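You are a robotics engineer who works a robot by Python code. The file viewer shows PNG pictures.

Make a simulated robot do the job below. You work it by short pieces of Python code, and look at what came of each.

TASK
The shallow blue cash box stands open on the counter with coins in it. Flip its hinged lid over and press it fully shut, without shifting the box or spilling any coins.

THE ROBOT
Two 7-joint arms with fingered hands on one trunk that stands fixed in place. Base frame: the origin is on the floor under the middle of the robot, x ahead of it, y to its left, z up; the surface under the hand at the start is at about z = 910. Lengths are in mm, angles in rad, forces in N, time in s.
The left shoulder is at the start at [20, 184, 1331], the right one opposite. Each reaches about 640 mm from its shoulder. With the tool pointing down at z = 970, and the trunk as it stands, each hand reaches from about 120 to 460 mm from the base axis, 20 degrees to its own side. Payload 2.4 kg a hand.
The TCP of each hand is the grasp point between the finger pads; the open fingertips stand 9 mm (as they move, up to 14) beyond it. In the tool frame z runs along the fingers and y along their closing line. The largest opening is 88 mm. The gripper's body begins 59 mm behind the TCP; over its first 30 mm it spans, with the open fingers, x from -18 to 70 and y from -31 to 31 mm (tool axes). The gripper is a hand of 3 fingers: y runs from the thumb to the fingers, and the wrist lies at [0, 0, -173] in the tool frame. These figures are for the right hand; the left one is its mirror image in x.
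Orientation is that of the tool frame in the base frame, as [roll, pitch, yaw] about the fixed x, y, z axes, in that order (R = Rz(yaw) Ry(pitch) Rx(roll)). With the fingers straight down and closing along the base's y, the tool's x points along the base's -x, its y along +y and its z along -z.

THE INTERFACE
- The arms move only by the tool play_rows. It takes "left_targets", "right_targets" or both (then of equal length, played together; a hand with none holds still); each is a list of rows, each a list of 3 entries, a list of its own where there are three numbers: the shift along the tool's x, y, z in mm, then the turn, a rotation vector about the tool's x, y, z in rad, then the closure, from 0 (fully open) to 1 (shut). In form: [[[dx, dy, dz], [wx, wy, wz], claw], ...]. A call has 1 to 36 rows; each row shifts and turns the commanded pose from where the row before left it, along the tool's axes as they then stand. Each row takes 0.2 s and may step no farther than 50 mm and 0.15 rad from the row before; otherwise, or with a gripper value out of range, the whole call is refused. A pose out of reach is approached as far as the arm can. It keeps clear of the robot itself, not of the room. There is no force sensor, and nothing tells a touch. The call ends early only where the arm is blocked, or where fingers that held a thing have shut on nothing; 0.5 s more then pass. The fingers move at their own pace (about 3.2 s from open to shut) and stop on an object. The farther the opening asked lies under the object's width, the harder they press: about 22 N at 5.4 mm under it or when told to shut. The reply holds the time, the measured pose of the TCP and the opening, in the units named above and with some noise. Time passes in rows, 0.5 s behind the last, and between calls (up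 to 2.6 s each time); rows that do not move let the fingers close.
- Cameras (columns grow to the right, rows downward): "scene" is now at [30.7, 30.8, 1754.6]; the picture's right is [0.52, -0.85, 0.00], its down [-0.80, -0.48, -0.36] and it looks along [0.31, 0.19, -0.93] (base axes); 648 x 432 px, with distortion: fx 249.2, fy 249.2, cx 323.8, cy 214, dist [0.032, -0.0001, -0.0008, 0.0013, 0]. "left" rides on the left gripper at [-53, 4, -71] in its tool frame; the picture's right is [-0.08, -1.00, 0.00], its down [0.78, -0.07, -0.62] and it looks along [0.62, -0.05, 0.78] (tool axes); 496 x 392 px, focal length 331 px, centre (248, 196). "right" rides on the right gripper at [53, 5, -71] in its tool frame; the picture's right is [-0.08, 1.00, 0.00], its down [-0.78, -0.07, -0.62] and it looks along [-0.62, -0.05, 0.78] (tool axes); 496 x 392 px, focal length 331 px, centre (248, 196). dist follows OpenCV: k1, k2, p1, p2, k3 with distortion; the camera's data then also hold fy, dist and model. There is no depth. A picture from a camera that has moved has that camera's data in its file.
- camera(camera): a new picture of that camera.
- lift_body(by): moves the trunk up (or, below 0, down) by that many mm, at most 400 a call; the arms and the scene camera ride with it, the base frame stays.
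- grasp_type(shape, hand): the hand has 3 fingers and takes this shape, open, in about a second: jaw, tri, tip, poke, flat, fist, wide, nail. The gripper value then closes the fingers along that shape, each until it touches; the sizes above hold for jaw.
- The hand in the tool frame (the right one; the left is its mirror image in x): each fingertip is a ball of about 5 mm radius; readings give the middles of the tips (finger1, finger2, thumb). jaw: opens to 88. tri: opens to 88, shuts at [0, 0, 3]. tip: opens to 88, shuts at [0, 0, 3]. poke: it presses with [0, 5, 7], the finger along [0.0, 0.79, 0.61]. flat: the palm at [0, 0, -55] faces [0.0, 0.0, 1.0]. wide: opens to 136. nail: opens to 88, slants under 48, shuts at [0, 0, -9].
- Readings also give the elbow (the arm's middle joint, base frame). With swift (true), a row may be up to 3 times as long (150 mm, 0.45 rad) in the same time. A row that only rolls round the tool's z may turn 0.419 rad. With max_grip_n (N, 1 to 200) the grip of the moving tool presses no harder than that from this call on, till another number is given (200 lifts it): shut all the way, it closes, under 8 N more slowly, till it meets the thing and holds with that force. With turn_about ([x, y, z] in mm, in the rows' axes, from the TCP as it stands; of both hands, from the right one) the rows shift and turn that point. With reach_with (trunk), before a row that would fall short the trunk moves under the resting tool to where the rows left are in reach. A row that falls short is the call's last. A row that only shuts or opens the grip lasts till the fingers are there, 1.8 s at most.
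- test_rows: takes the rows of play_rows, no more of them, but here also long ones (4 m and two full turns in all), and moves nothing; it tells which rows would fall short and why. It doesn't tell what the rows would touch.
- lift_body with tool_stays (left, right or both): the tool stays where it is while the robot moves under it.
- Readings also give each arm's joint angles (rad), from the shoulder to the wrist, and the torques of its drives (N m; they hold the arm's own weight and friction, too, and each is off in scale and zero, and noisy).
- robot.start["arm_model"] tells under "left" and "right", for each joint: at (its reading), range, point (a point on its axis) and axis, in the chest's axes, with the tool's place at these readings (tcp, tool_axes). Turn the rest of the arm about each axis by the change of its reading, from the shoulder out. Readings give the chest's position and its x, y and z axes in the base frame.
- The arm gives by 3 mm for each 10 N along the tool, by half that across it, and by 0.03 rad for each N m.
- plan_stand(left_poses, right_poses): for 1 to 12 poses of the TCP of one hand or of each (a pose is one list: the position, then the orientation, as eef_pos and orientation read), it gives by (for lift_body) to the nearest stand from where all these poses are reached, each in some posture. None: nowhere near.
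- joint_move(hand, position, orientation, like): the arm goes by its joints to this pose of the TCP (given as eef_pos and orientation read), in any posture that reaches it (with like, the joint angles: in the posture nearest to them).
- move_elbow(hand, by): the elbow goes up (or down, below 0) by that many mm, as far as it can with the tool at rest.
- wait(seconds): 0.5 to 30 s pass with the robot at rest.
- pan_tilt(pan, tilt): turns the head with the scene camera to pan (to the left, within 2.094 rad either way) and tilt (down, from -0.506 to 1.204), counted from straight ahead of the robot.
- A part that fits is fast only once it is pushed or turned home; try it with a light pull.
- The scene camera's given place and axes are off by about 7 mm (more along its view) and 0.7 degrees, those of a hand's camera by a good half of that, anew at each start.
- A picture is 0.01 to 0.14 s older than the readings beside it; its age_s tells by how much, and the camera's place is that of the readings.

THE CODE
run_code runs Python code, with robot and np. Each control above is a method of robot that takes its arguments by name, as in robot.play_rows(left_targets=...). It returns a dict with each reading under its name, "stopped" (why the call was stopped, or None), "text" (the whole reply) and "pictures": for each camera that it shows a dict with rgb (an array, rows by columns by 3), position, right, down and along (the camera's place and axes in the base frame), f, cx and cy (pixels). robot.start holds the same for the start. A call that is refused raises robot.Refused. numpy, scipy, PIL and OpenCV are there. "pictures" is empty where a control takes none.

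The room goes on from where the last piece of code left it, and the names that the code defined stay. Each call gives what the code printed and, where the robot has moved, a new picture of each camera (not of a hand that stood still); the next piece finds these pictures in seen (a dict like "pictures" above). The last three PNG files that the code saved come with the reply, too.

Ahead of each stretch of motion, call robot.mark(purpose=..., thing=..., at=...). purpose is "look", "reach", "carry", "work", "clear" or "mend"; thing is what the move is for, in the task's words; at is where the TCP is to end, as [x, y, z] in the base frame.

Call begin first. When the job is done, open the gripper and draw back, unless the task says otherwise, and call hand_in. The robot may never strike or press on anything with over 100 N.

Request:
begin()

```text
The code runs in /workdir/runs/start0.
time_s: 0.0
left_eef_pos: [118.0, 448.5, 1043.1]
left_orientation: [3.141, 0.0, -3.142]
left_grip_width: 87.7
left_shape: jaw
left_fingertips: [[-8.5, 49.0, 2.7], [7.9, 48.7, 2.6], [-0.1, -49.6, 2.6]]
left_joint angles: [2.506, 0.897, -0.918, 1.937, 0.504, -0.187, -0.106]
left_joint torques: [3.25, -5.19, -0.44, -0.61, 0.08, -0.08, -0.06]
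left_elbow: [110.1, 383.6, 1428.7]
right_eef_pos: [364.4, -184.6, 1043.6]
right_orientation: [3.141, 0.002, -3.141]
right_grip_width: 88.0
right_shape: jaw
right_fingertips: [[8.4, 48.4, 4.2], [-8.1, 49.0, 3.8], [0.0, -50.2, 3.6]]
right_joint angles: [1.979, 0.192, 0.209, 1.571, -0.599, -0.49, -1.121]
right_joint torques: [7.87, 0.15, 0.7, -1.35, 0.04, -0.04, -0.03]
right_elbow: [246.3, -222.1, 1400.6]
trunk travel left (down, up): [-544.0, 286.0]
chest position: [-0.2, -0.8, 1329.7]
chest axes: [[1.0, 0.0, -0.0002], [0.0, 1.0, -0.0001], [0.0002, 0.0001, 1.0]]
head pan, tilt: [0.546, 1.201]
at 0 s; pictures: scene, right, left
```

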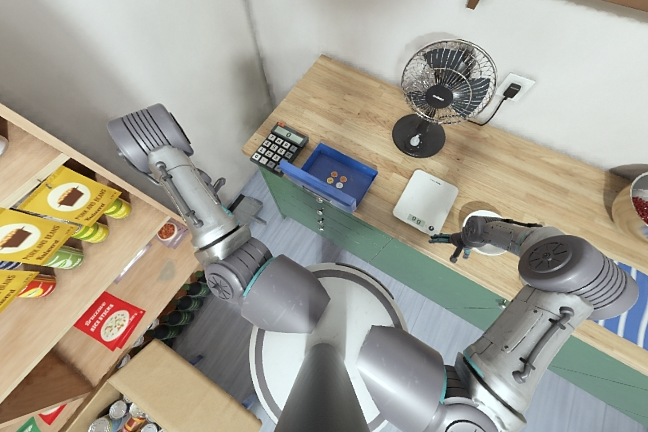

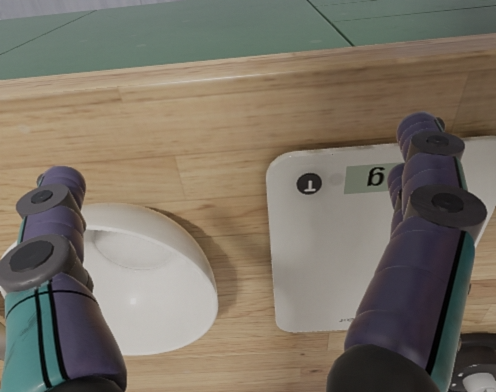

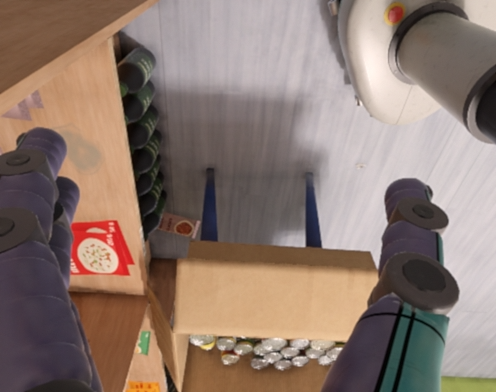

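```python
from PIL import Image
import cv2
s=robot.start
print(s.keys())
p=s['pictures']['scene']
print({k:v for k,v in p.items() if k!='rgb'})
im=Image.fromarray(p['rgb'])
im.crop((235,100,415,240)).resize((1260,980),Image.BICUBIC).save('a.png')
print(s['arm_model'])
```

```text
dict_keys(['stopped', 'text', 'time_s', 'left_eef_pos', 'left_orientation', 'left_grip_width', 'left_shape', 'left_fingertips', 'left_joint angles', 'left_joint torques', 'left_elbow', 'right_eef_pos', 'right_orientation', 'right_grip_width', 'right_shape', 'right_fingertips', 'right_joint angles', 'right_joint torques', 'right_elbow', 'trunk travel left (down, up)', 'chest position', 'chest axes', 'head pan, tilt', 'pictures', 'arm_model'])
{'position': array([  30.7,   30.8, 1754.6]), 'right': array([ 0.5195, -0.8545,  0.    ]), 'down': array([-0.7965, -0.4842, -0.3621]), 'along': array([ 0.3094,  0.1881, -0.9321]), 'f': 249.2, 'cx': 323.8, 'cy': 214.0, 'fy': 249.2, 'dist': array([ 0.032 , -0.0001, -0.0008,  0.0013,  0.    ]), 'model': 'radial', 'age_s': 0.024}
{'left': {'at': [2.50682, 0.8964, -0.91839, 1.93644, 0.5037, -0.1864, -0.10594], 'range': [[-1.15192, 2.96706], [-0.40143, 2.56563], [-2.56563, 2.56563], [0.03491, 2.51327], [-2.86234, 2.86234], [-2.00713, 2.00713], [-3.00197, 3.00197]], 'point': [[19.7, 123.0, 0.2], [19.7, 184.2, 0.3], [46.3, 240.2, 36.4], [111.4, 384.0, 98.0], [120.2, 420.8, 32.9], [117.3, 448.4, -114.7], [117.3, 448.4, -169.7]], 'axis': [[0.0, -1.0, -0.0001], [-0.8053, -0.0001, 0.5928], [-0.3702, -0.781, -0.503], [-0.921, 0.3791, 0.0893], [0.0194, -0.1843, 0.9827], [0.9944, 0.1057, 0.0002], [-0.0001, -0.0001, 1.0]], 'slides': [False, False, False, False, False, False, False], 'tcp': [117.3, 448.4, -287.8], 'tool_axes': [[-1.0, 0.0001, -0.0001], [0.0001, 1.0, 0.0001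], [0.0001, 0.0001, -1.0]]}, 'right': {'at': [1.9792, 0.19111, 0.20996, 1.5708, -0.599, -0.49009, -1.1205], 'range': [[-1.15192, 2.96706], [-0.40143, 2.56563], [-2.56563, 2.56563], [0.03491, 2.51327], [-2.86234, 2.86234], [-2.00713, 2.00713], [-3.00197, 3.00197]], 'point': [[19.7, -123.3, 0.2], [19.7, -184.5, 0.2], [84.3, -198.1, 28.2], [246.3, -224.6, 70.4], [300.0, -215.1, 18.4], [363.8, -184.4, -114.0], [363.9, -184.4, -169.0]], 'axis': [[0.0, -1.0, -0.0001], [0.3974, 0.0001, -0.9176], [0.9009, -0.1901, 0.3902], [0.0877, 0.9602, 0.2652], [0.4251, 0.2047, -0.8817], [0.4355, -0.9002, 0.0009], [0.0015, -0.0003, -1.0]], 'slides': [False, False, False, False, False, False, False], 'tcp': [364.0, -184.4, -287.1], 'tool_axes': [[-1.0, -0.0003, -0.0015], [-0.0003, 1.0, -0.0003], [0.0015, -0.0003, -1.0]]}}
at 0 s; pictures: a.png
```

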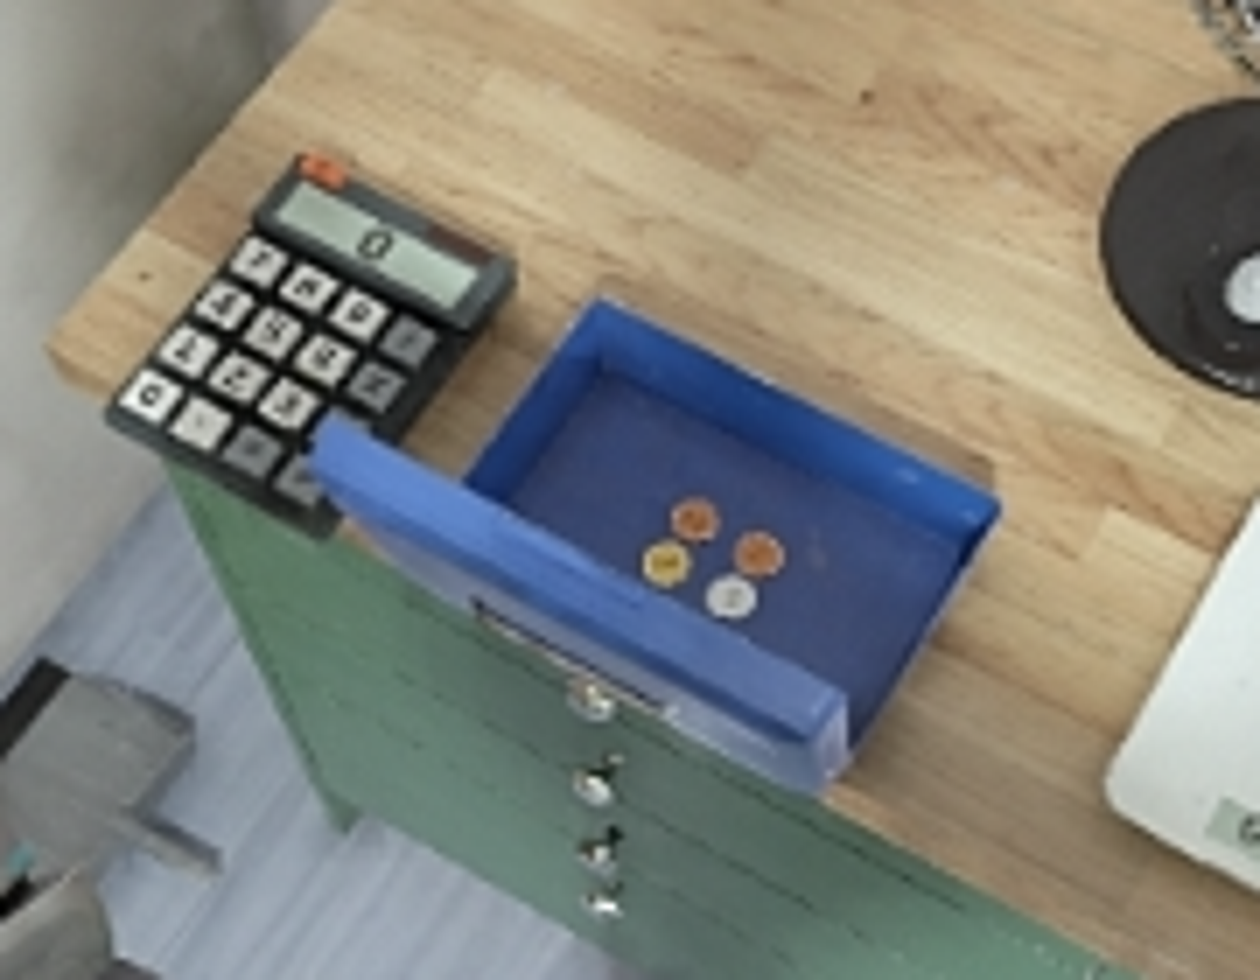

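```python
def ray(p,u,v):
    K=np.array([[p['f'],0,p['cx']],[0,p.get('fy',p['f']),p['cy']],[0,0,1.]])
    d=p.get('dist',None)
    if d is None: d=np.zeros(5)
    x,y=cv2.undistortPoints(np.array([[[u,v]]],float),K,np.array(d,float))[0,0]
    r=np.array(p['right'])*x+np.array(p['down'])*y+np.array(p['along'])
    return np.array(p['position'],float),r/np.linalg.norm(r)
def onz(p,u,v,z):
    o,r=ray(p,u,v); return o+r*(z-o[2])/r[2]
def proj(p,P):
    P=np.atleast_2d(np.array(P,float))-np.array(p['position'])
    c=np.stack([P@np.array(p['right']),P@np.array(p['down']),P@np.array(p['along'])],1)
    K=np.array([[p['f'],0,p['cx']],[0,p.get('fy',p['f']),p['cy']],[0,0,1.]])
    d=p.get('dist',None)
    if d is None: d=np.zeros(5)
    return cv2.projectPoints(c,np.zeros(3),np.zeros(3),K,np.array(d,float))[0][:,0]
np.set_printoptions(precision=1,suppress=True)
ps=[robot.camera(camera='scene')['pictures']['scene'] for i in range(8)]
for q in ps: print(q['position'],np.array(q['along'])*1000)
S0=dict(ps[0]); S0['rgb']=np.mean([q['rgb'] for q in ps],0).astype(np.uint8)
Image.fromarray(S0['rgb']).crop((265,130,395,230)).resize((1300,1000),Image.LANCZOS).save('a.png')
def c2(u,v): return (235+(u+.5)/7-.5,100+(v+.5)/7-.5)
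for n,(u,v) in dict(farL=(598,297),farR=(1001,503),floorL=(603,367),cnt=(48,345),cnt2=(1150,960),lidTL=(330,415),lidTR=(845,692),lidTL2=(310,468),lidTR2=(812,738),lidB=(820,792),lidB2=(848,757)).items():
    print(n,[onz(p,*c2(u,v),z) for z in (910,950,1050,1100)])
```

```text
[  30.7   30.8 1754.6] [ 309.4  188.1 -932.1]
[  30.7   30.8 1754.6] [ 309.4  188.1 -932.1]
[  30.7   30.8 1754.6] [ 309.4  188.1 -932.1]
[  30.7   30.8 1754.6] [ 309.4  188.1 -932.1]
[  30.7   30.8 1754.6] [ 309.4  188.1 -932.1]
[  30.7   30.8 1754.6] [ 309.4  188.1 -932.1]
[  30.7   30.8 1754.6] [ 309.4  188.1 -932.1]
[  30.7   30.8 1754.6] [ 309.4  188.1 -932.1]
farL [array([572.3, 378.3, 910. ]), array([546.6, 361.9, 950. ]), array([ 482.5,  320.7, 1050. ]), array([ 450.4,  300.1, 1100. ])]
farR [array([570.8, 115. , 910. ]), array([545.2, 111. , 950. ]), array([ 481.3,  101.1, 1050. ]), array([ 449.3,   96.1, 1100. ])]
floorL [array([532.7, 350.6, 910. ]), array([508.9, 335.4, 950. ]), array([ 449.5,  297.6, 1050. ]), array([ 419.8,  278.6, 1100. ])]
cnt [array([378.9, 630.6, 910. ]), array([362.4, 602.2, 950. ]), array([ 321.2,  531.2, 1050. ]), array([ 300.6,  495.7, 1100. ])]
cnt2 [array([374.5, -67.4, 910. ]), array([358.2, -62.7, 950. ]), array([ 317.5,  -51.1, 1050. ]), array([ 297.2,  -45.3, 1100. ])]
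lidTL [array([424.8, 465.9, 910. ]), array([406.1, 445.3, 950. ]), array([ 359.4,  393.8, 1050. ]), array([ 336.1,  368. , 1100. ])]
lidTR [array([425.1, 133.4, 910. ]), array([406.4, 128.5, 950. ]), array([ 359.7,  116.4, 1050. ]), array([ 336.3,  110.3, 1100. ])]
lidTL2 [array([390.4, 455.7, 910. ]), array([373.3, 435.5, 950. ]), array([ 330.7,  385.2, 1050. ]), array([ 309.4,  360.1, 1100. ])]
lidTR2 [array([392.7, 135.4, 910. ]), array([375.5, 130.5, 950. ]), array([ 332.7,  118.1, 1050. ]), array([ 311.3,  111.9, 1100. ])]
lidB [array([368.1, 117. , 910. ]), array([352.1, 112.9, 950. ]), array([ 312.2,  102.7, 1050. ]), array([ 292.2,   97.6, 1100. ])]
lidB2 [array([393. , 114.1, 910. ]), array([375.8, 110.1, 950. ]), array([ 332.9,  100.3, 1050. ]), array([ 311.5,   95.3, 1100. ])]
at 0 s; pictures: a.png
```

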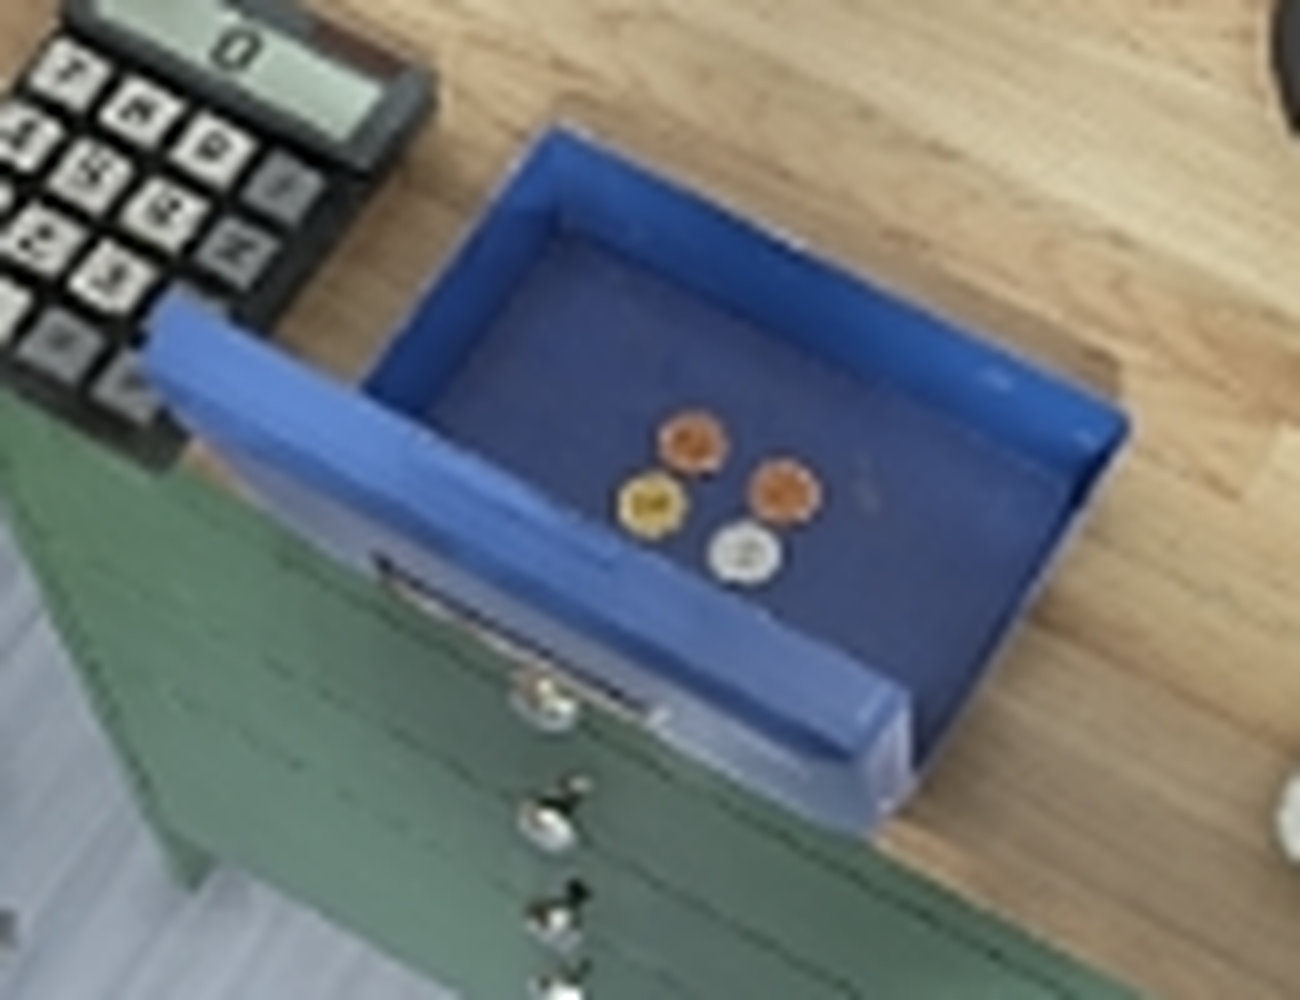

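```python
from scipy.optimize import least_squares
from scipy.spatial.transform import Rotation as Rot, Slerp
def c3(u,v): return (265+(u+.5)/10-.5,130+(v+.5)/10-.5)
def model(x,th=None):
    hx,hy,yaw,W,D,H,T,t0,z0=x
    if th is None: th=t0
    Rz=Rot.from_euler('z',yaw).as_matrix(); o=np.array([hx,hy,z0+H])
    B=lambda a,b,c:o+Rz@np.array([a,b,c])
    L=lambda r,b,n:B(r*np.cos(th)-n*np.sin(th),b,r*np.sin(th)+n*np.cos(th))
    return dict(farL=B(D,W/2,0),farR=B(D,-W/2,0),floorL=B(D-2,W/2-2,-H+3),floorR=B(D-2,-W/2+2,-H+3),
      lidTL=L(D,W/2,0),lidTR=L(D,-W/2,0),lidTL2=L(D,W/2,T),lidTR2=L(D,-W/2,T),lidBR2=L(0,-W/2,T),lidBL2=L(0,W/2,T),hR=B(0,-W/2,0),hL=B(0,W/2,0),
      bR=B(0,-W/2,-H),bL=B(0,W/2,-H))
obs=dict(farL=c3(556,120),farR=c3(1134,420),floorL=c3(560,226),floorR=c3(1075,488),lidTL=c3(176,285),lidTR=c3(910,690),lidTL2=c3(135,358),lidTR2=c3(862,760),lidBR2=c3(872,838),hR=c3(914,785))
def res(x): 
    m=model(np.r_[x,910]); return np.concatenate([proj(S0,m[k])[0]-obs[k] for k in obs])
f=least_squares(res,[368,230,0,244,167,62,23,1.85]); X=np.r_[f.x,910]
print(np.round(X,3).tolist(),np.degrees(X[7]),f.fun)
print(np.sqrt(np.diag(np.linalg.inv(f.jac.T@f.jac)))*0.5)
for k,v in model(X).items(): print(k,v)
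pr=s['pictures']['right']
for uv in [(10,82),(250,57),(480,35),(10,100),(250,75),(480,52)]: print(uv,onz(pr,*uv,910))
# scale's T button: triangulate
def tri(a):
    A=np.zeros((3,3));b=np.zeros(3)
    for p_,u,v in a:
        o,r=ray(p_,u,v);M=np.eye(3)-np.outer(r,r);A+=M;b+=M@o
    P=np.linalg.solve(A,b); return P,[proj(p_,P)[0]-(u,v) for p_,u,v in a]
Image.fromarray(S0['rgb']).crop((370,160,490,270)).resize((1200,1100),Image.LANCZOS).save('a.png')
Image.fromarray(S0['rgb']).crop((80,80,320,320)).resize((1200,1200),Image.LANCZOS).save('b.png')
```

```text
[366.993, 230.415, 0.002, 243.623, 165.671, 60.874, 23.905, 1.838, 910.0] 105.29627832995648 [-0.1  0.7 -0.2 -0.3 -0.1 -0.2  1.9  0.9 -0.2  0.5 -0.6 -0.9 -0.2  0.2
 -0.1 -0.4  0.4  0.3 -0.3 -0.5]
[1.9 1.  0.  1.5 1.8 2.8 1.2 0. ]
farL [532.4 352.6 970.9]
farR [532.9 109.  970.9]
floorL [530.4 350.6 913. ]
floorR [530.9 111.  913. ]
lidTL [ 323.   352.1 1130.7]
lidTR [ 323.6  108.5 1130.7]
lidTL2 [ 300.   352.1 1124.4]
lidTR2 [ 300.5  108.5 1124.4]
lidBR2 [344.2 108.6 964.6]
lidBL2 [343.7 352.2 964.6]
hR [367.3 108.6 970.9]
hL [366.7 352.2 970.9]
bR [367.3 108.6 910. ]
bL [366.7 352.2 910. ]
(10, 82) [ 372.  -332.1  910. ]
(250, 57) [ 370.  -182.7  910. ]
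(480, 35) [369.2 -51.4 910. ]
(10, 100) [ 383.1 -338.2  910. ]
(250, 75) [ 380.5 -183.6  910. ]
(480, 52) [378.7 -48.2 910. ]
at 0 s; pictures: a.png, b.png
```

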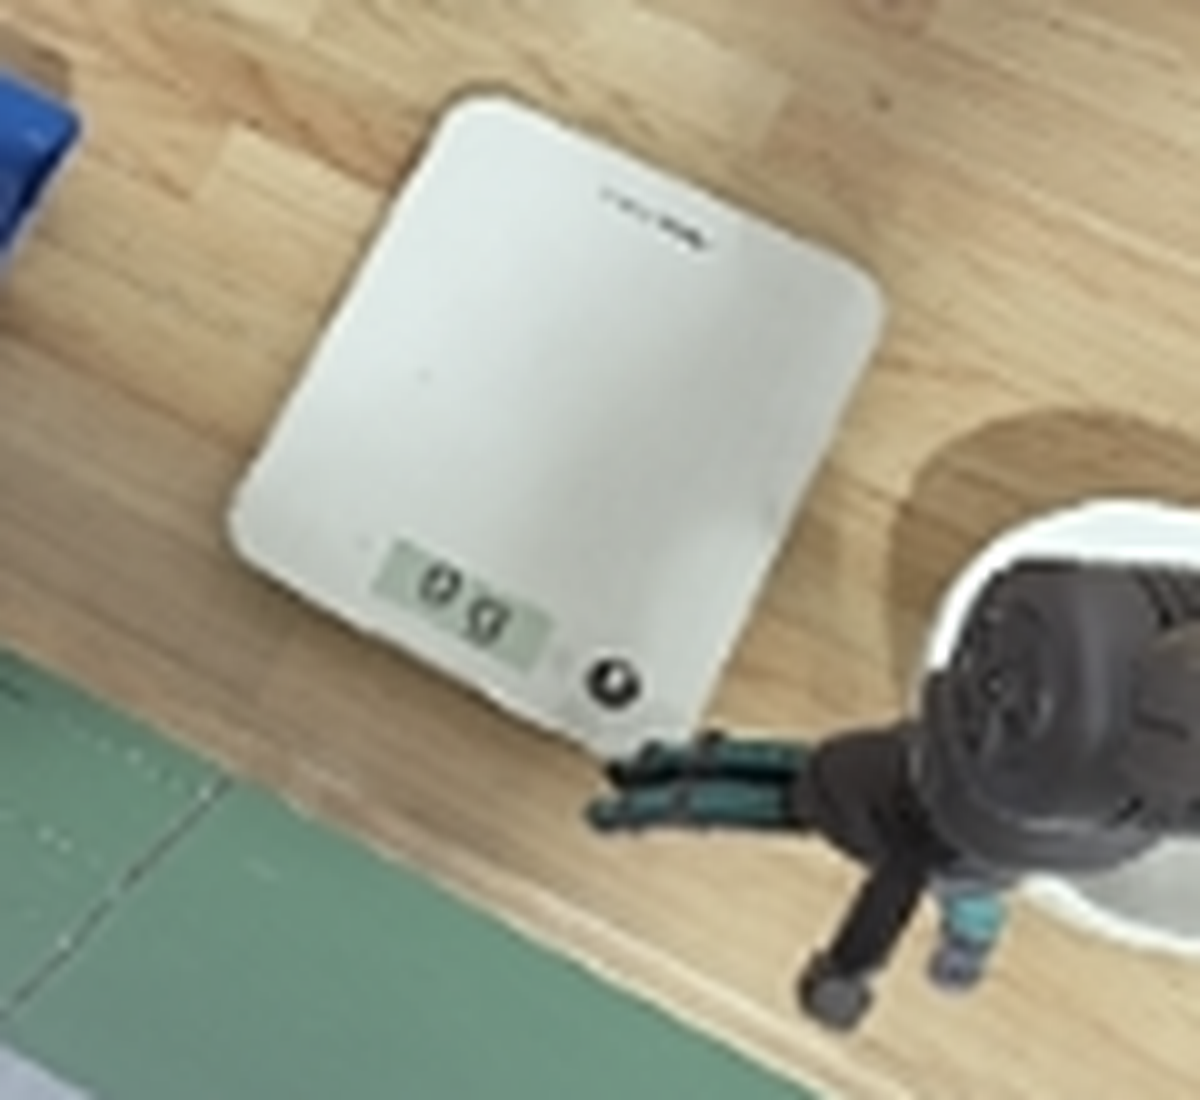

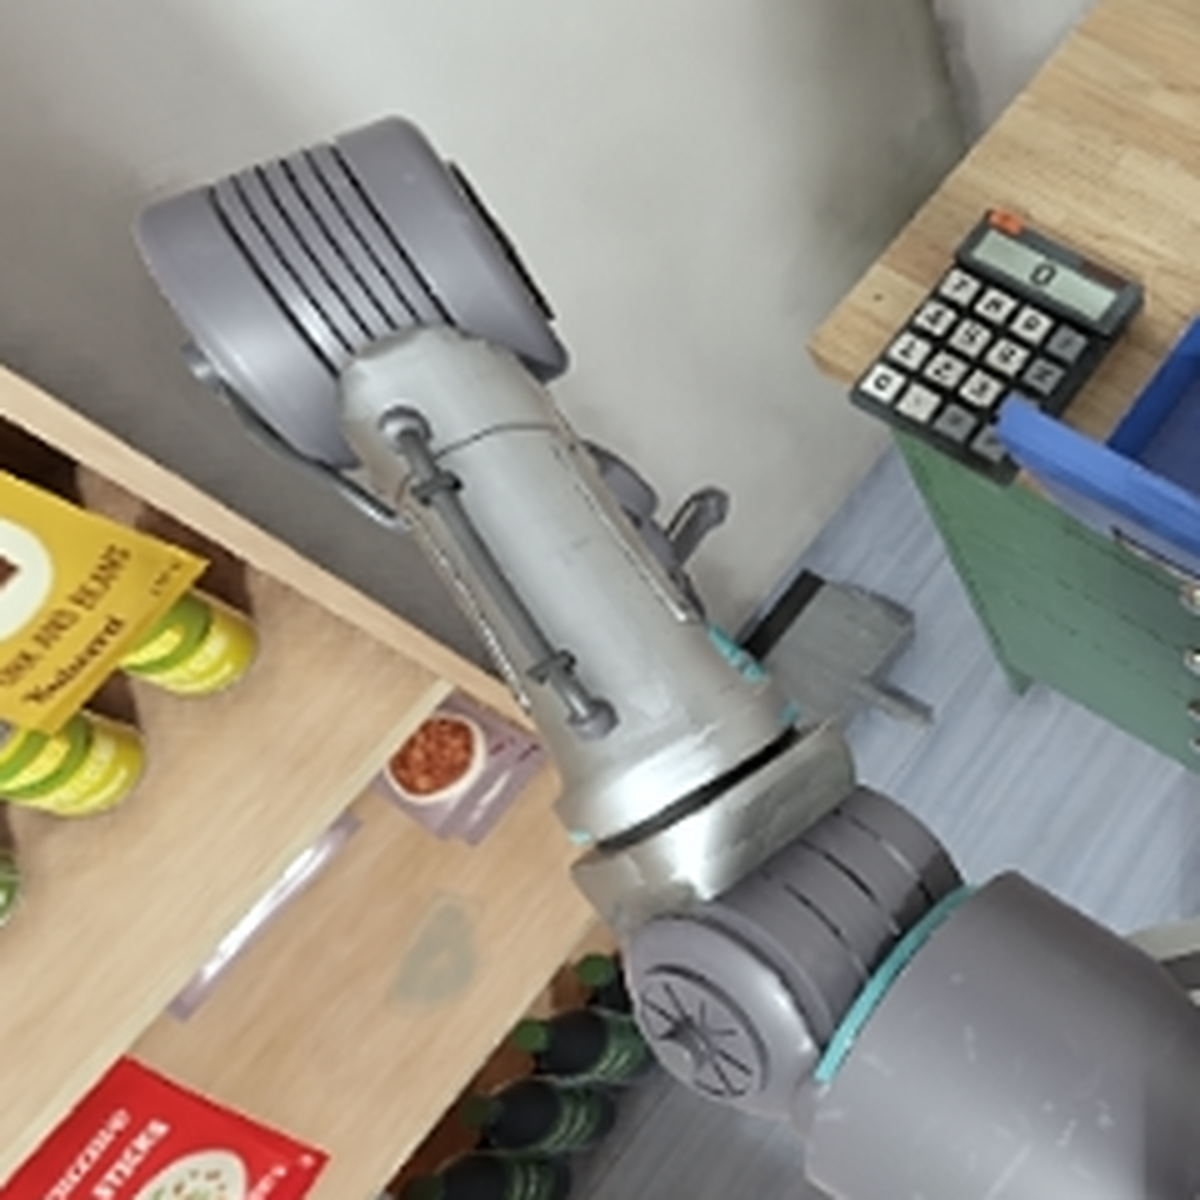

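```python
print(tri([(S0,370+61.3-.5,160+68.3-.5),(pr,309,183)]))
def Rtool(tilt,yaw=0):  # tilt: degrees below horizontal
    R0=np.diag([-1.,1,-1])
    return Rot.from_euler('z',np.radians(yaw)).as_matrix()@Rot.from_euler('y',-np.radians(90-tilt)).as_matrix()@R0
def pose(r,h='left'): return np.array(r[h+'_eef_pos'],float),Rot.from_euler('xyz',r[h+'_orientation']).as_matrix()
def rows(P,R,path):
    out=[]
    for Q,S,c in path:
        out.append([(R.T@(Q-P)).tolist(),Rot.from_matrix(R.T@S).as_rotvec().tolist(),float(c)]);P,R=Q,S
    return out
def seg(P,R,Q,S,n,c0,c1,ease=True):
    sl=Slerp([0,1],Rot.from_matrix([R,S]));o=[]
    for i in range(1,n+1):
        t=i/n; e=(0.5*t+0.5*(3*t*t-2*t**3)) if ease else t
        o.append((P+(np.array(Q,float)-P)*e,sl(min(e,1)).as_matrix(),c0+(c1-c0)*t))
    return o
def lidpt(X,th,r,n,y):
    th=np.radians(th); return np.array([X[0]+r*np.cos(th)-n*np.sin(th),y,X[8]+X[5]+r*np.sin(th)+n*np.cos(th)])
P,R=pose(s)
for tilt,yaw,y in [(30,-15,250),(25,0,240),(35,-25,255)]:
    pre=np.array([250,y,1095.])
    path=seg(P,R,pre,Rtool(tilt,yaw),15,0,1)
    for th in np.linspace(105,0,15):
        k=(105-th)/105
        path.append((lidpt(X,th,143,X[6]+10,y+(232-y)*k),Rtool(tilt+(58-tilt)*k,yaw*(1-k)),1))
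    print(tilt,yaw,robot.test_rows(left_targets=rows(P,R,path))['text'])
```

```text
(array([ 457.4, -147. ,  920.8]), [array([ 0.1, -0. ]), array([ 0.2, -0.4])])
30 -15 every row is in reach
left fingertips at the last pose, as now bent (base frame): [[518.0, 281.0, 1006.0], [505.0, 281.0, 998.0], [511.0, 182.0, 1002.0]]
25 0 left hand would fall short: row 10, 11, 12, 14 (row 10: joint 4 at its end (1 is at the shoulder); short by 17.0 mm and 0.07 rad; another posture of the arm reaches the last pose; with reach_with the robot looks for a place from which the rows are in reach)
left fingertips at the last pose, as now bent (base frame): [[518.0, 281.0, 1006.0], [505.0, 281.0, 998.0], [511.0, 182.0, 1002.0]]
35 -25 every row is in reach
left fingertips at the last pose, as now bent (base frame): [[518.0, 281.0, 1006.0], [504.0, 281.0, 998.0], [511.0, 182.0, 1002.0]]
at 0 s; pictures: scene
```

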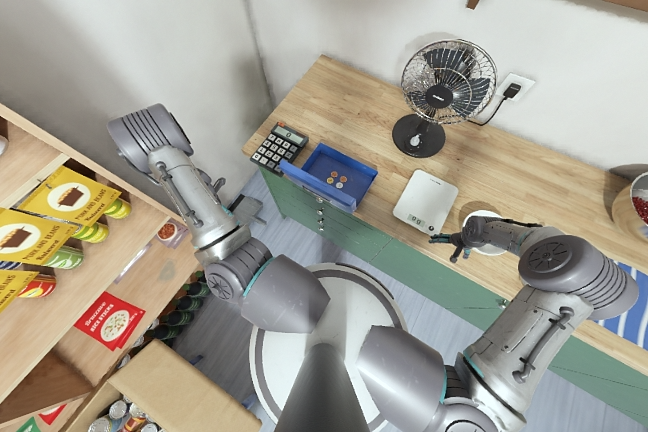

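```python
pre=np.array([255,255,1095.]);Rpre=Rtool(31,-17)
path=seg(P,R,pre,Rpre,16,0,1)
rw=rows(P,R,path)
t=robot.test_rows(left_targets=rw)['text'];print(t)
if t.startswith('every'):
    robot.mark(purpose='reach',thing='cash box lid',at=pre.tolist())
    r=robot.play_rows(left_targets=rw);print(r['text'])
    Pc,Rc=pre,Rpre
```

```text
every row is in reach
left fingertips at the last pose, as now bent (base frame): [[275.0, 300.0, 1100.0], [267.0, 302.0, 1087.0], [242.0, 206.0, 1094.0]]
time_s: 5.3
left_eef_pos: [256.5, 256.0, 1094.8]
left_orientation: [3.137, 1.03, 2.841]
left_grip_width: 0.1
left_shape: jaw
left_fingertips: [[-7.8, 4.3, 3.7], [8.6, 3.9, 3.6], [0.6, -4.9, 3.0]]
left_joint angles: [2.304, 1.1, -0.424, 2.436, 2.162, -1.005, -2.276]
left_joint torques: [3.42, -4.07, 0.22, 0.78, -0.11, -0.24, -0.04]
left_elbow: [108.9, 401.2, 1379.1]
right_eef_pos: [364.7, -184.5, 1043.3]
right_orientation: [3.141, 0.0, -3.141]
right_grip_width: 88.0
right_shape: jaw
right_fingertips: [[8.4, 48.4, 4.2], [-8.1, 49.0, 3.8], [0.0, -50.2, 3.6]]
right_joint angles: [1.974, 0.19, 0.211, 1.566, -0.599, -0.49, -1.121]
right_joint torques: [7.98, 0.18, 0.7, -1.41, 0.01, -0.04, -0.05]
right_elbow: [246.3, -222.1, 1400.6]
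left joints allow a turn about the tool's z of: [1.571, -5.585]
trunk travel left (down, up): [-544.0, 286.0]
chest position: [0.1, 0.6, 1332.0]
chest axes: [[1.0, 0.0, -0.0002], [0.0, 1.0, -0.0001], [0.0002, 0.0001, 1.0]]
head pan, tilt: [0.546, 1.201]
at 5 s; pictures: scene, left
```

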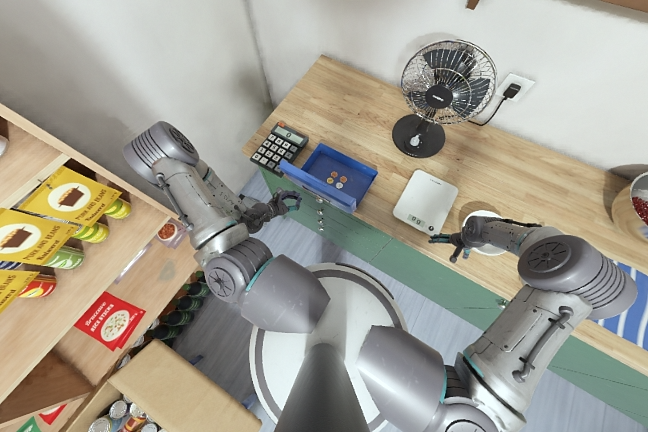

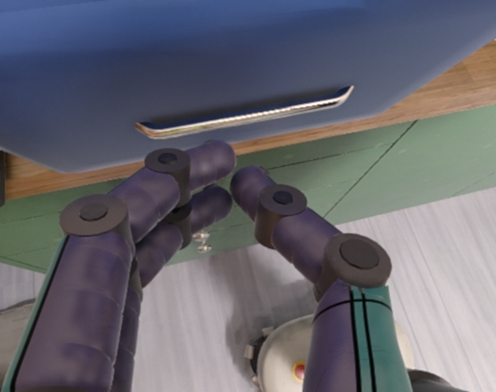

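```python
def avg(c,n=6):
    ps=[robot.camera(camera=c)['pictures'][c] for i in range(n)]
    A=dict(ps[-1]); A['rgb']=np.mean([q['rgb'] for q in ps],0).astype(np.uint8); return A
L1=avg('left');S1=avg('scene')
def over(p,X,th=None,box=None,k=3,name='a.png'):
    h,w=p['rgb'].shape[:2]; box=box or (0,0,w,h)
    im=np.array(Image.fromarray(p['rgb']).crop(box).resize(((box[2]-box[0])*k,(box[3]-box[1])*k),Image.LANCZOS))
    for n,Q in model(X,th).items():
        u,v=(proj(p,Q)[0]-box[:2]+.5)*k-.5
        if abs(u)<1e4 and abs(v)<1e4:
            cv2.circle(im,(int(u),int(v)),3,(255,0,0),-1);cv2.putText(im,n,(int(u)+5,int(v)),0,.5,(255,255,0),1)
    Image.fromarray(im).save(name)
over(L1,X);over(S1,X,box=(255,130,385,230),k=10,name='b.png')
print(tri([(S0,*c3(378,575)),(L1,137,125)]),tri([(S0,*c3(666,712)),(L1,353,87)]))
```

```text
(array([ 314.1,  285.6, 1041. ]), [array([-0.5, -1.3]), array([8.8, 5.4])]) (array([ 318.9,  178.8, 1038.8]), [array([ 0. , -0.1]), array([0.3, 0.6])])
at 5 s; pictures: a.png, b.png
```

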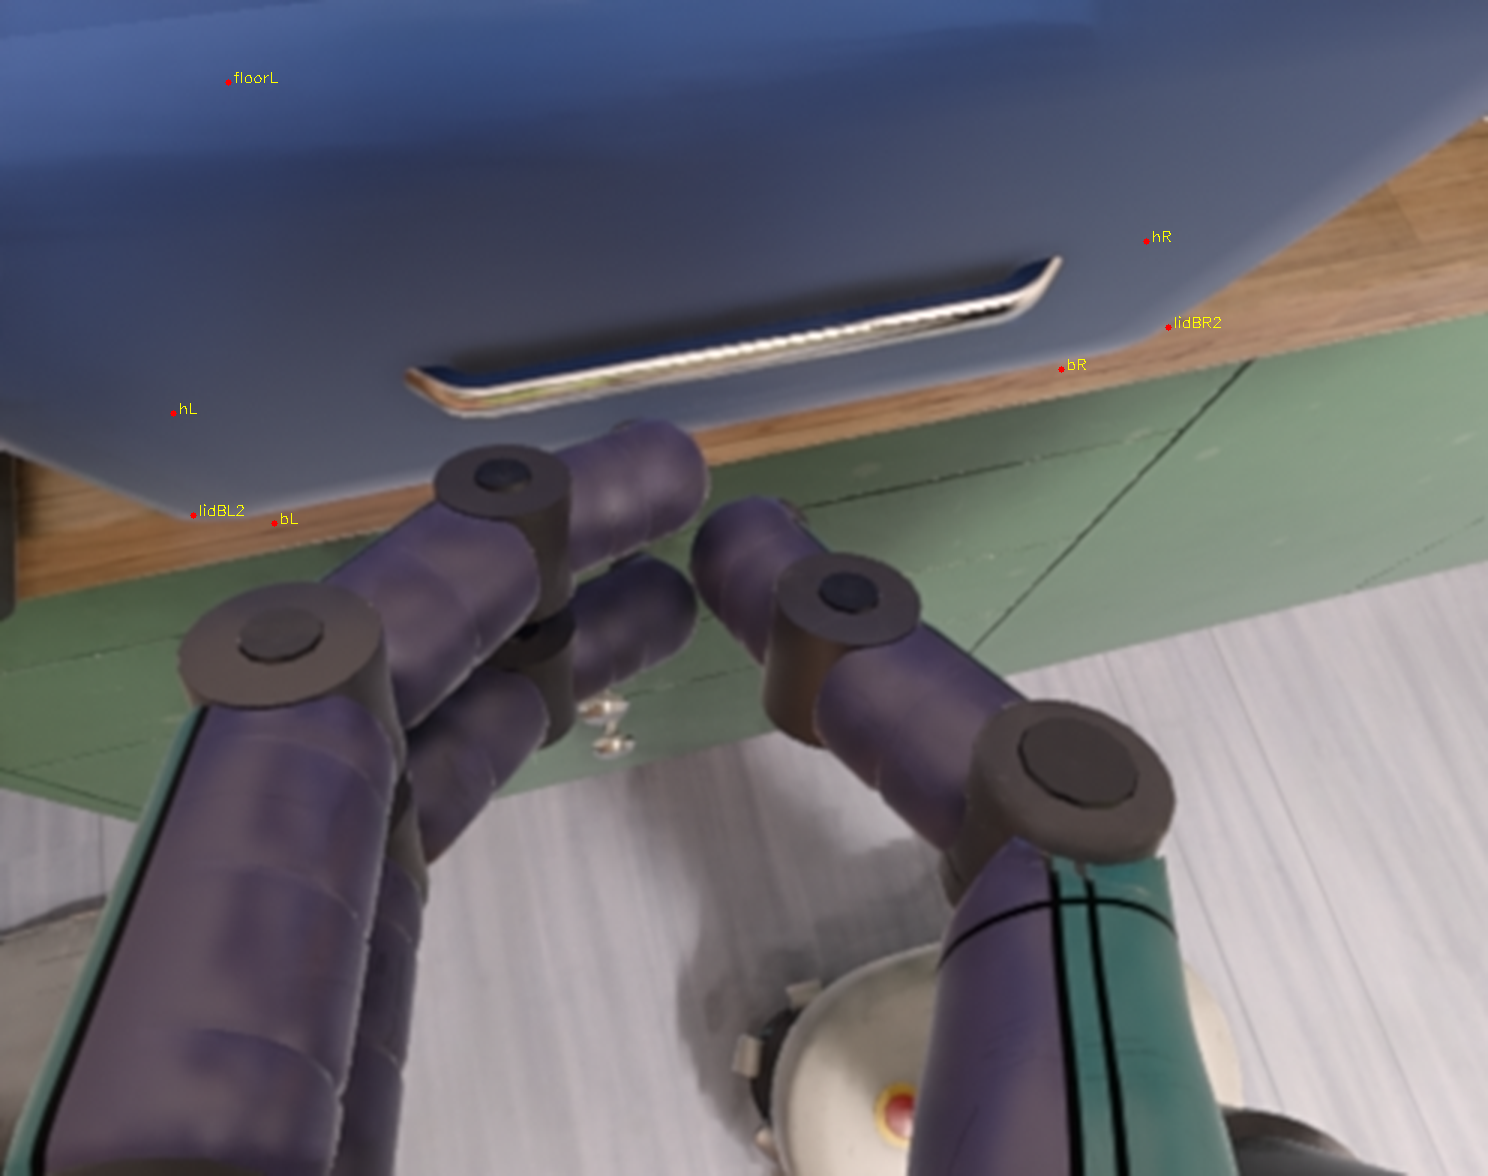

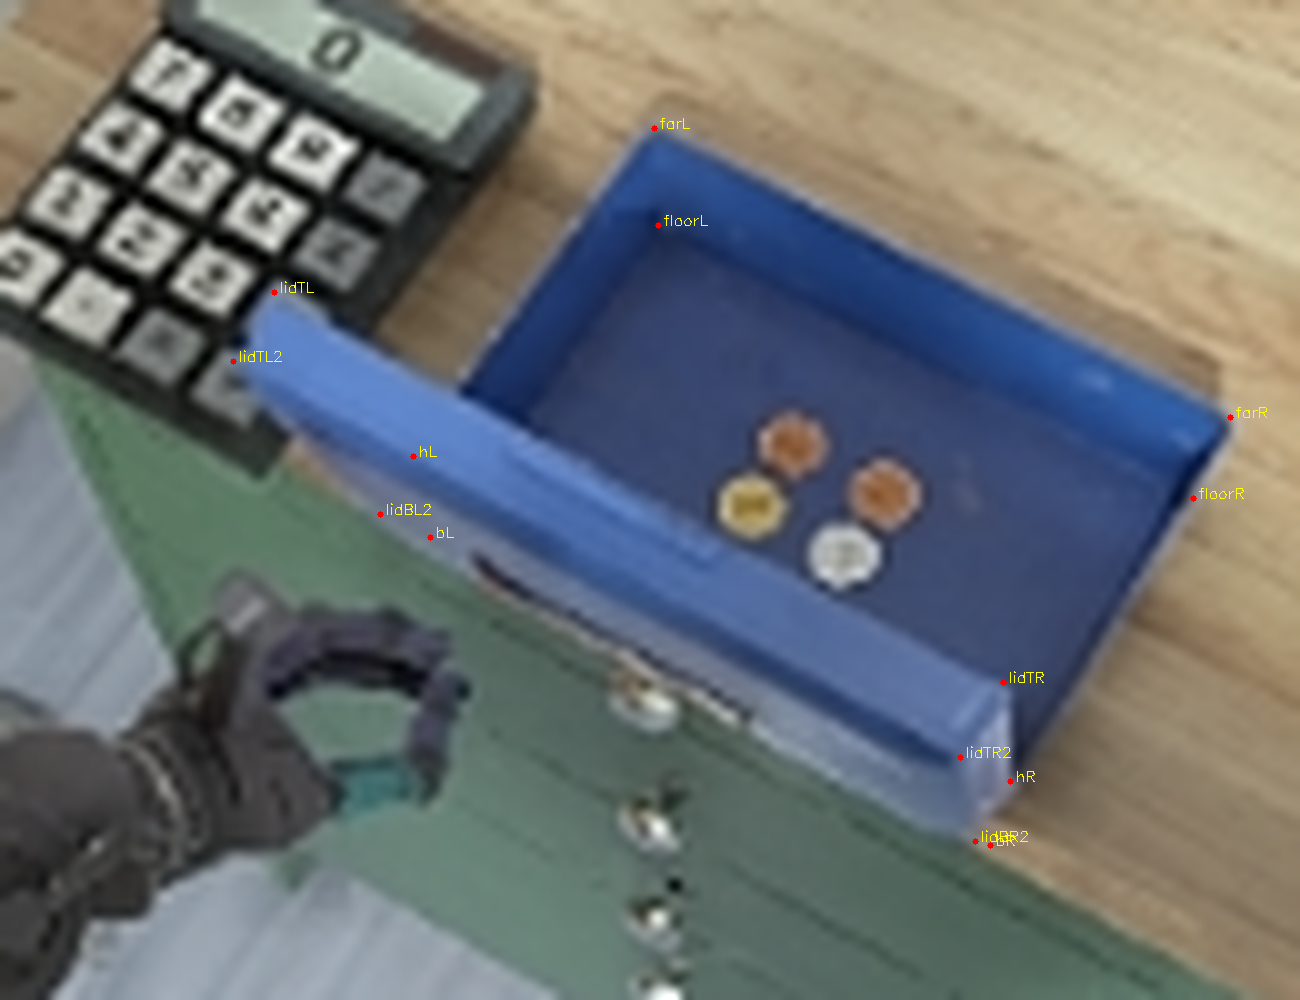

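```python
def arc(th):
    k=(105-th)/105
    return (lidpt(X,th,138+6*k,X[6]+15.5-3*k,250+(227-250)*k),Rtool(31+(60-31)*k,-17*(1-k)),1)
a=arc(106)
path=seg(Pc,Rc,a[0],a[1],4,1,1)+[arc(th) for th in (104.3,102.6,101)]
print([q[0] for q in path])
robot.mark(purpose='work',thing='cash box lid',at=path[-1][0].tolist())
r=robot.play_rows(left_targets=rows(Pc,Rc,path));print(r['text'])
Pc,Rc=path[-1][:2]
L2=avg('left');S2=avg('scene')
over(L2,X,np.radians(101),k=2);over(S2,X,np.radians(101),box=(255,130,385,230),k=10,name='b.png')
```

```text
[array([ 262.3,  254. , 1094.5]), array([ 273. ,  252.6, 1093.8]), array([ 283.7,  251.2, 1093.1]), array([ 291.1,  250.2, 1092.6]), array([ 294.7,  249.8, 1094.9]), array([ 298.5,  249.5, 1097.1]), array([ 302. ,  249.1, 1099.1])]
time_s: 7.1
left_eef_pos: [301.4, 249.2, 1098.4]
left_orientation: [3.139, 1.009, 2.85]
left_grip_width: 0.1
left_shape: jaw
left_fingertips: [[-7.7, -2.7, 1.4], [7.9, -2.7, 2.4], [0.0, 5.0, -0.8]]
left_joint angles: [2.262, 1.045, -0.183, 2.354, 2.375, -0.871, -2.283]
left_joint torques: [5.42, -3.85, 1.13, 0.81, -0.09, -0.62, -0.1]
left_elbow: [125.8, 395.3, 1385.3]
right_eef_pos: [364.6, -184.4, 1043.3]
right_orientation: [3.141, 0.002, -3.141]
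right_grip_width: 88.0
right_shape: jaw
right_fingertips: [[8.4, 48.4, 4.2], [-8.1, 49.0, 3.8], [0.0, -50.2, 3.6]]
right_joint angles: [1.977, 0.19, 0.211, 1.569, -0.599, -0.49, -1.121]
right_joint torques: [7.76, 0.11, 0.68, -1.43, 0.03, -0.03, -0.04]
right_elbow: [246.3, -222.1, 1400.6]
left joints allow a turn about the tool's z of: [2.094, -5.934]
trunk travel left (down, up): [-544.0, 286.0]
chest position: [0.3, 0.8, 1331.1]
chest axes: [[1.0, 0.0, -0.0001], [0.0, 1.0, -0.0001], [0.0001, 0.0001, 1.0]]
head pan, tilt: [0.546, 1.201]
at 8 s; pictures: scene, left, a.png, b.png
```

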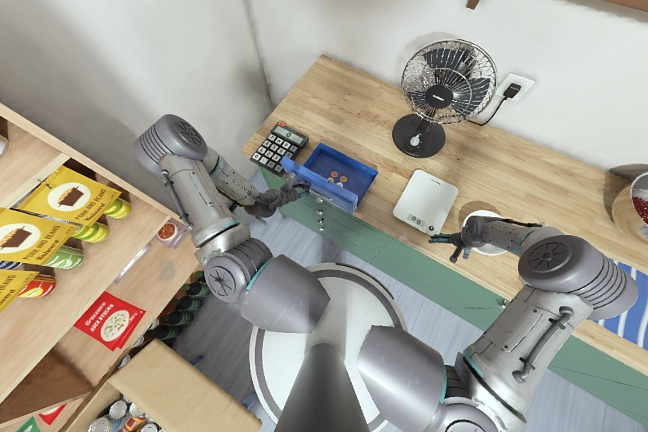

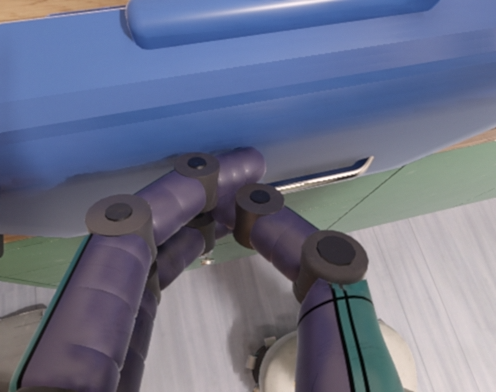

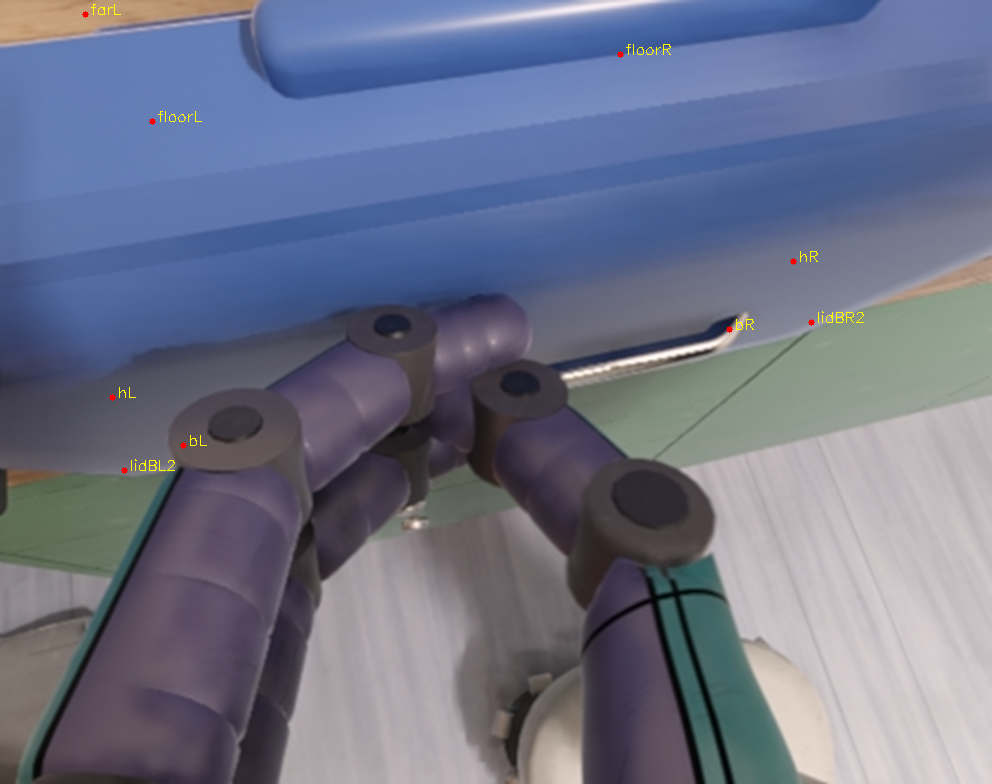

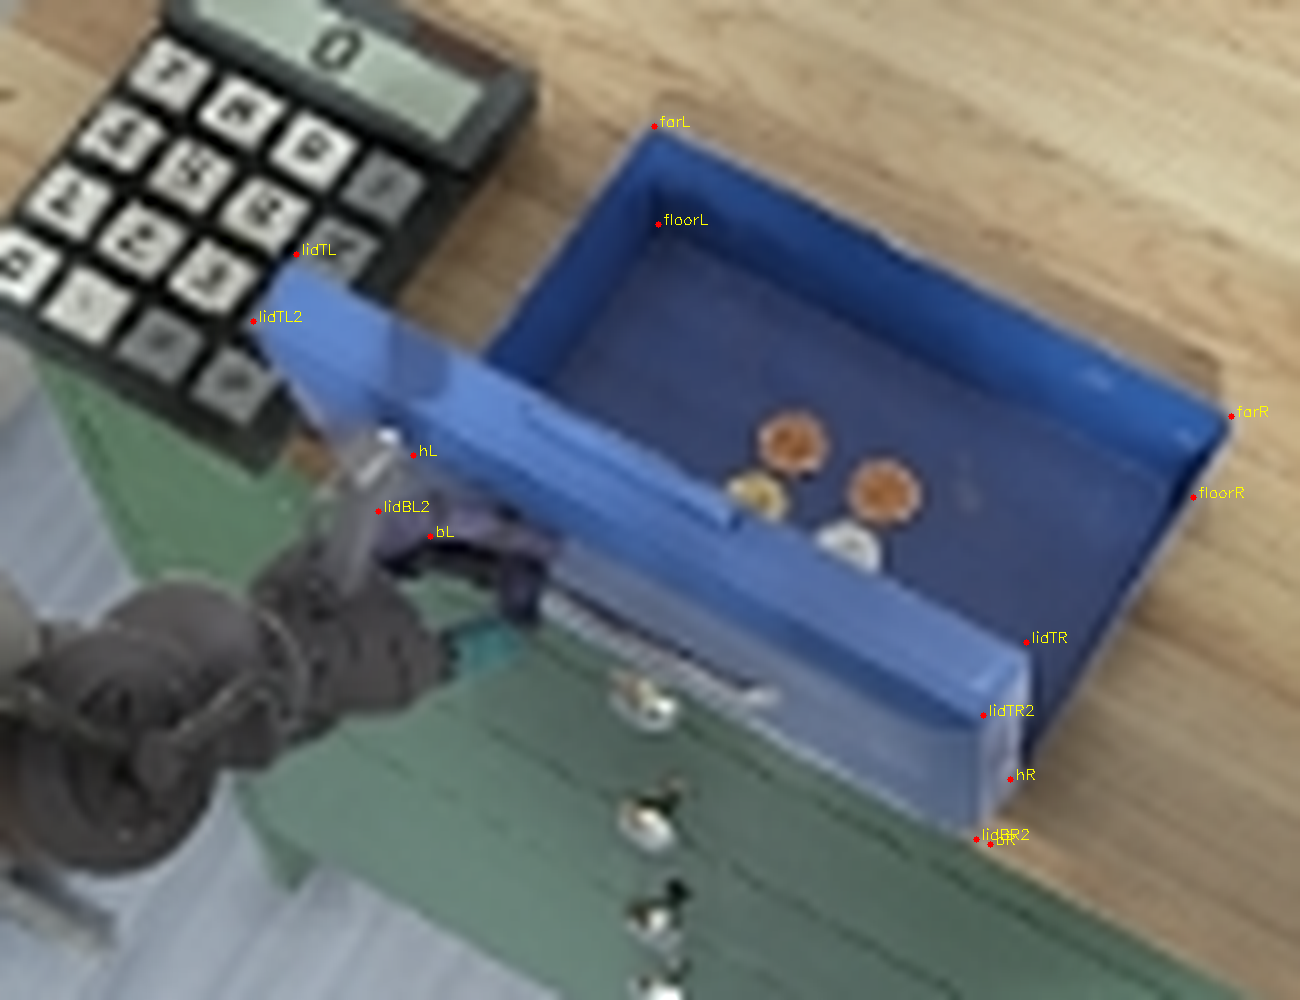

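```python
ths=[98.5,95.5,92,88.5,85,81.5,78,74,70,65.5,61,56,51,46,41,36,31,26.5,22,18,15,13]
path=[arc(th) for th in ths]
rw=rows(Pc,Rc,path)
t=robot.test_rows(left_targets=rw)['text'];print(t)
if t.startswith('every'):
    robot.mark(purpose='work',thing='cash box lid',at=path[-1][0].tolist())
    r=robot.play_rows(left_targets=rw);print(r['text'])
    Pc,Rc=path[-1][:2];print(Pc)
    L3=avg('left');S3=avg('scene')
    over(L3,X,0,k=2);over(S3,X,0,box=(265,120,395,220),k=10,name='b.png')
```

```text
every row is in reach
left fingertips at the last pose, as now bent (base frame): [[505.0, 226.0, 1043.0], [492.0, 226.0, 1033.0], [497.0, 234.0, 1041.0]]
time_s: 15.4
left_eef_pos: [496.9, 231.9, 1037.0]
left_orientation: [3.138, 0.592, 3.099]
left_grip_width: 29.2
left_shape: jaw
left_fingertips: [[-7.8, -6.0, 1.5], [7.8, -6.9, 1.7], [-0.3, 0.9, -4.4]]
left_joint angles: [1.761, 0.218, 0.119, 1.176, 2.608, 0.01, -1.318]
left_joint torques: [10.32, -0.72, 0.13, -1.69, 0.05, -0.4, -0.09]
left_elbow: [254.2, 233.0, 1349.9]
right_eef_pos: [364.8, -184.6, 1043.2]
right_orientation: [3.141, 0.0, -3.141]
right_grip_width: 88.0
right_shape: jaw
right_fingertips: [[8.4, 48.4, 4.2], [-8.1, 49.0, 3.8], [0.0, -50.2, 3.6]]
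right_joint angles: [1.979, 0.19, 0.211, 1.569, -0.599, -0.492, -1.121]
right_joint torques: [7.93, 0.15, 0.69, -1.39, 0.03, -0.03, -0.03]
right_elbow: [246.3, -222.1, 1400.6]
left joints allow a turn about the tool's z of: [2.443, -4.538]
trunk travel left (down, up): [-544.0, 286.0]
chest position: [0.5, 0.6, 1330.6]
chest axes: [[1.0, 0.0, -0.0003], [0.0, 1.0, 0.0], [0.0003, 0.0, 1.0]]
head pan, tilt: [0.546, 1.201]
[ 498.3  229.8 1038.9]
at 16 s; pictures: scene, left, a.png, b.png
```

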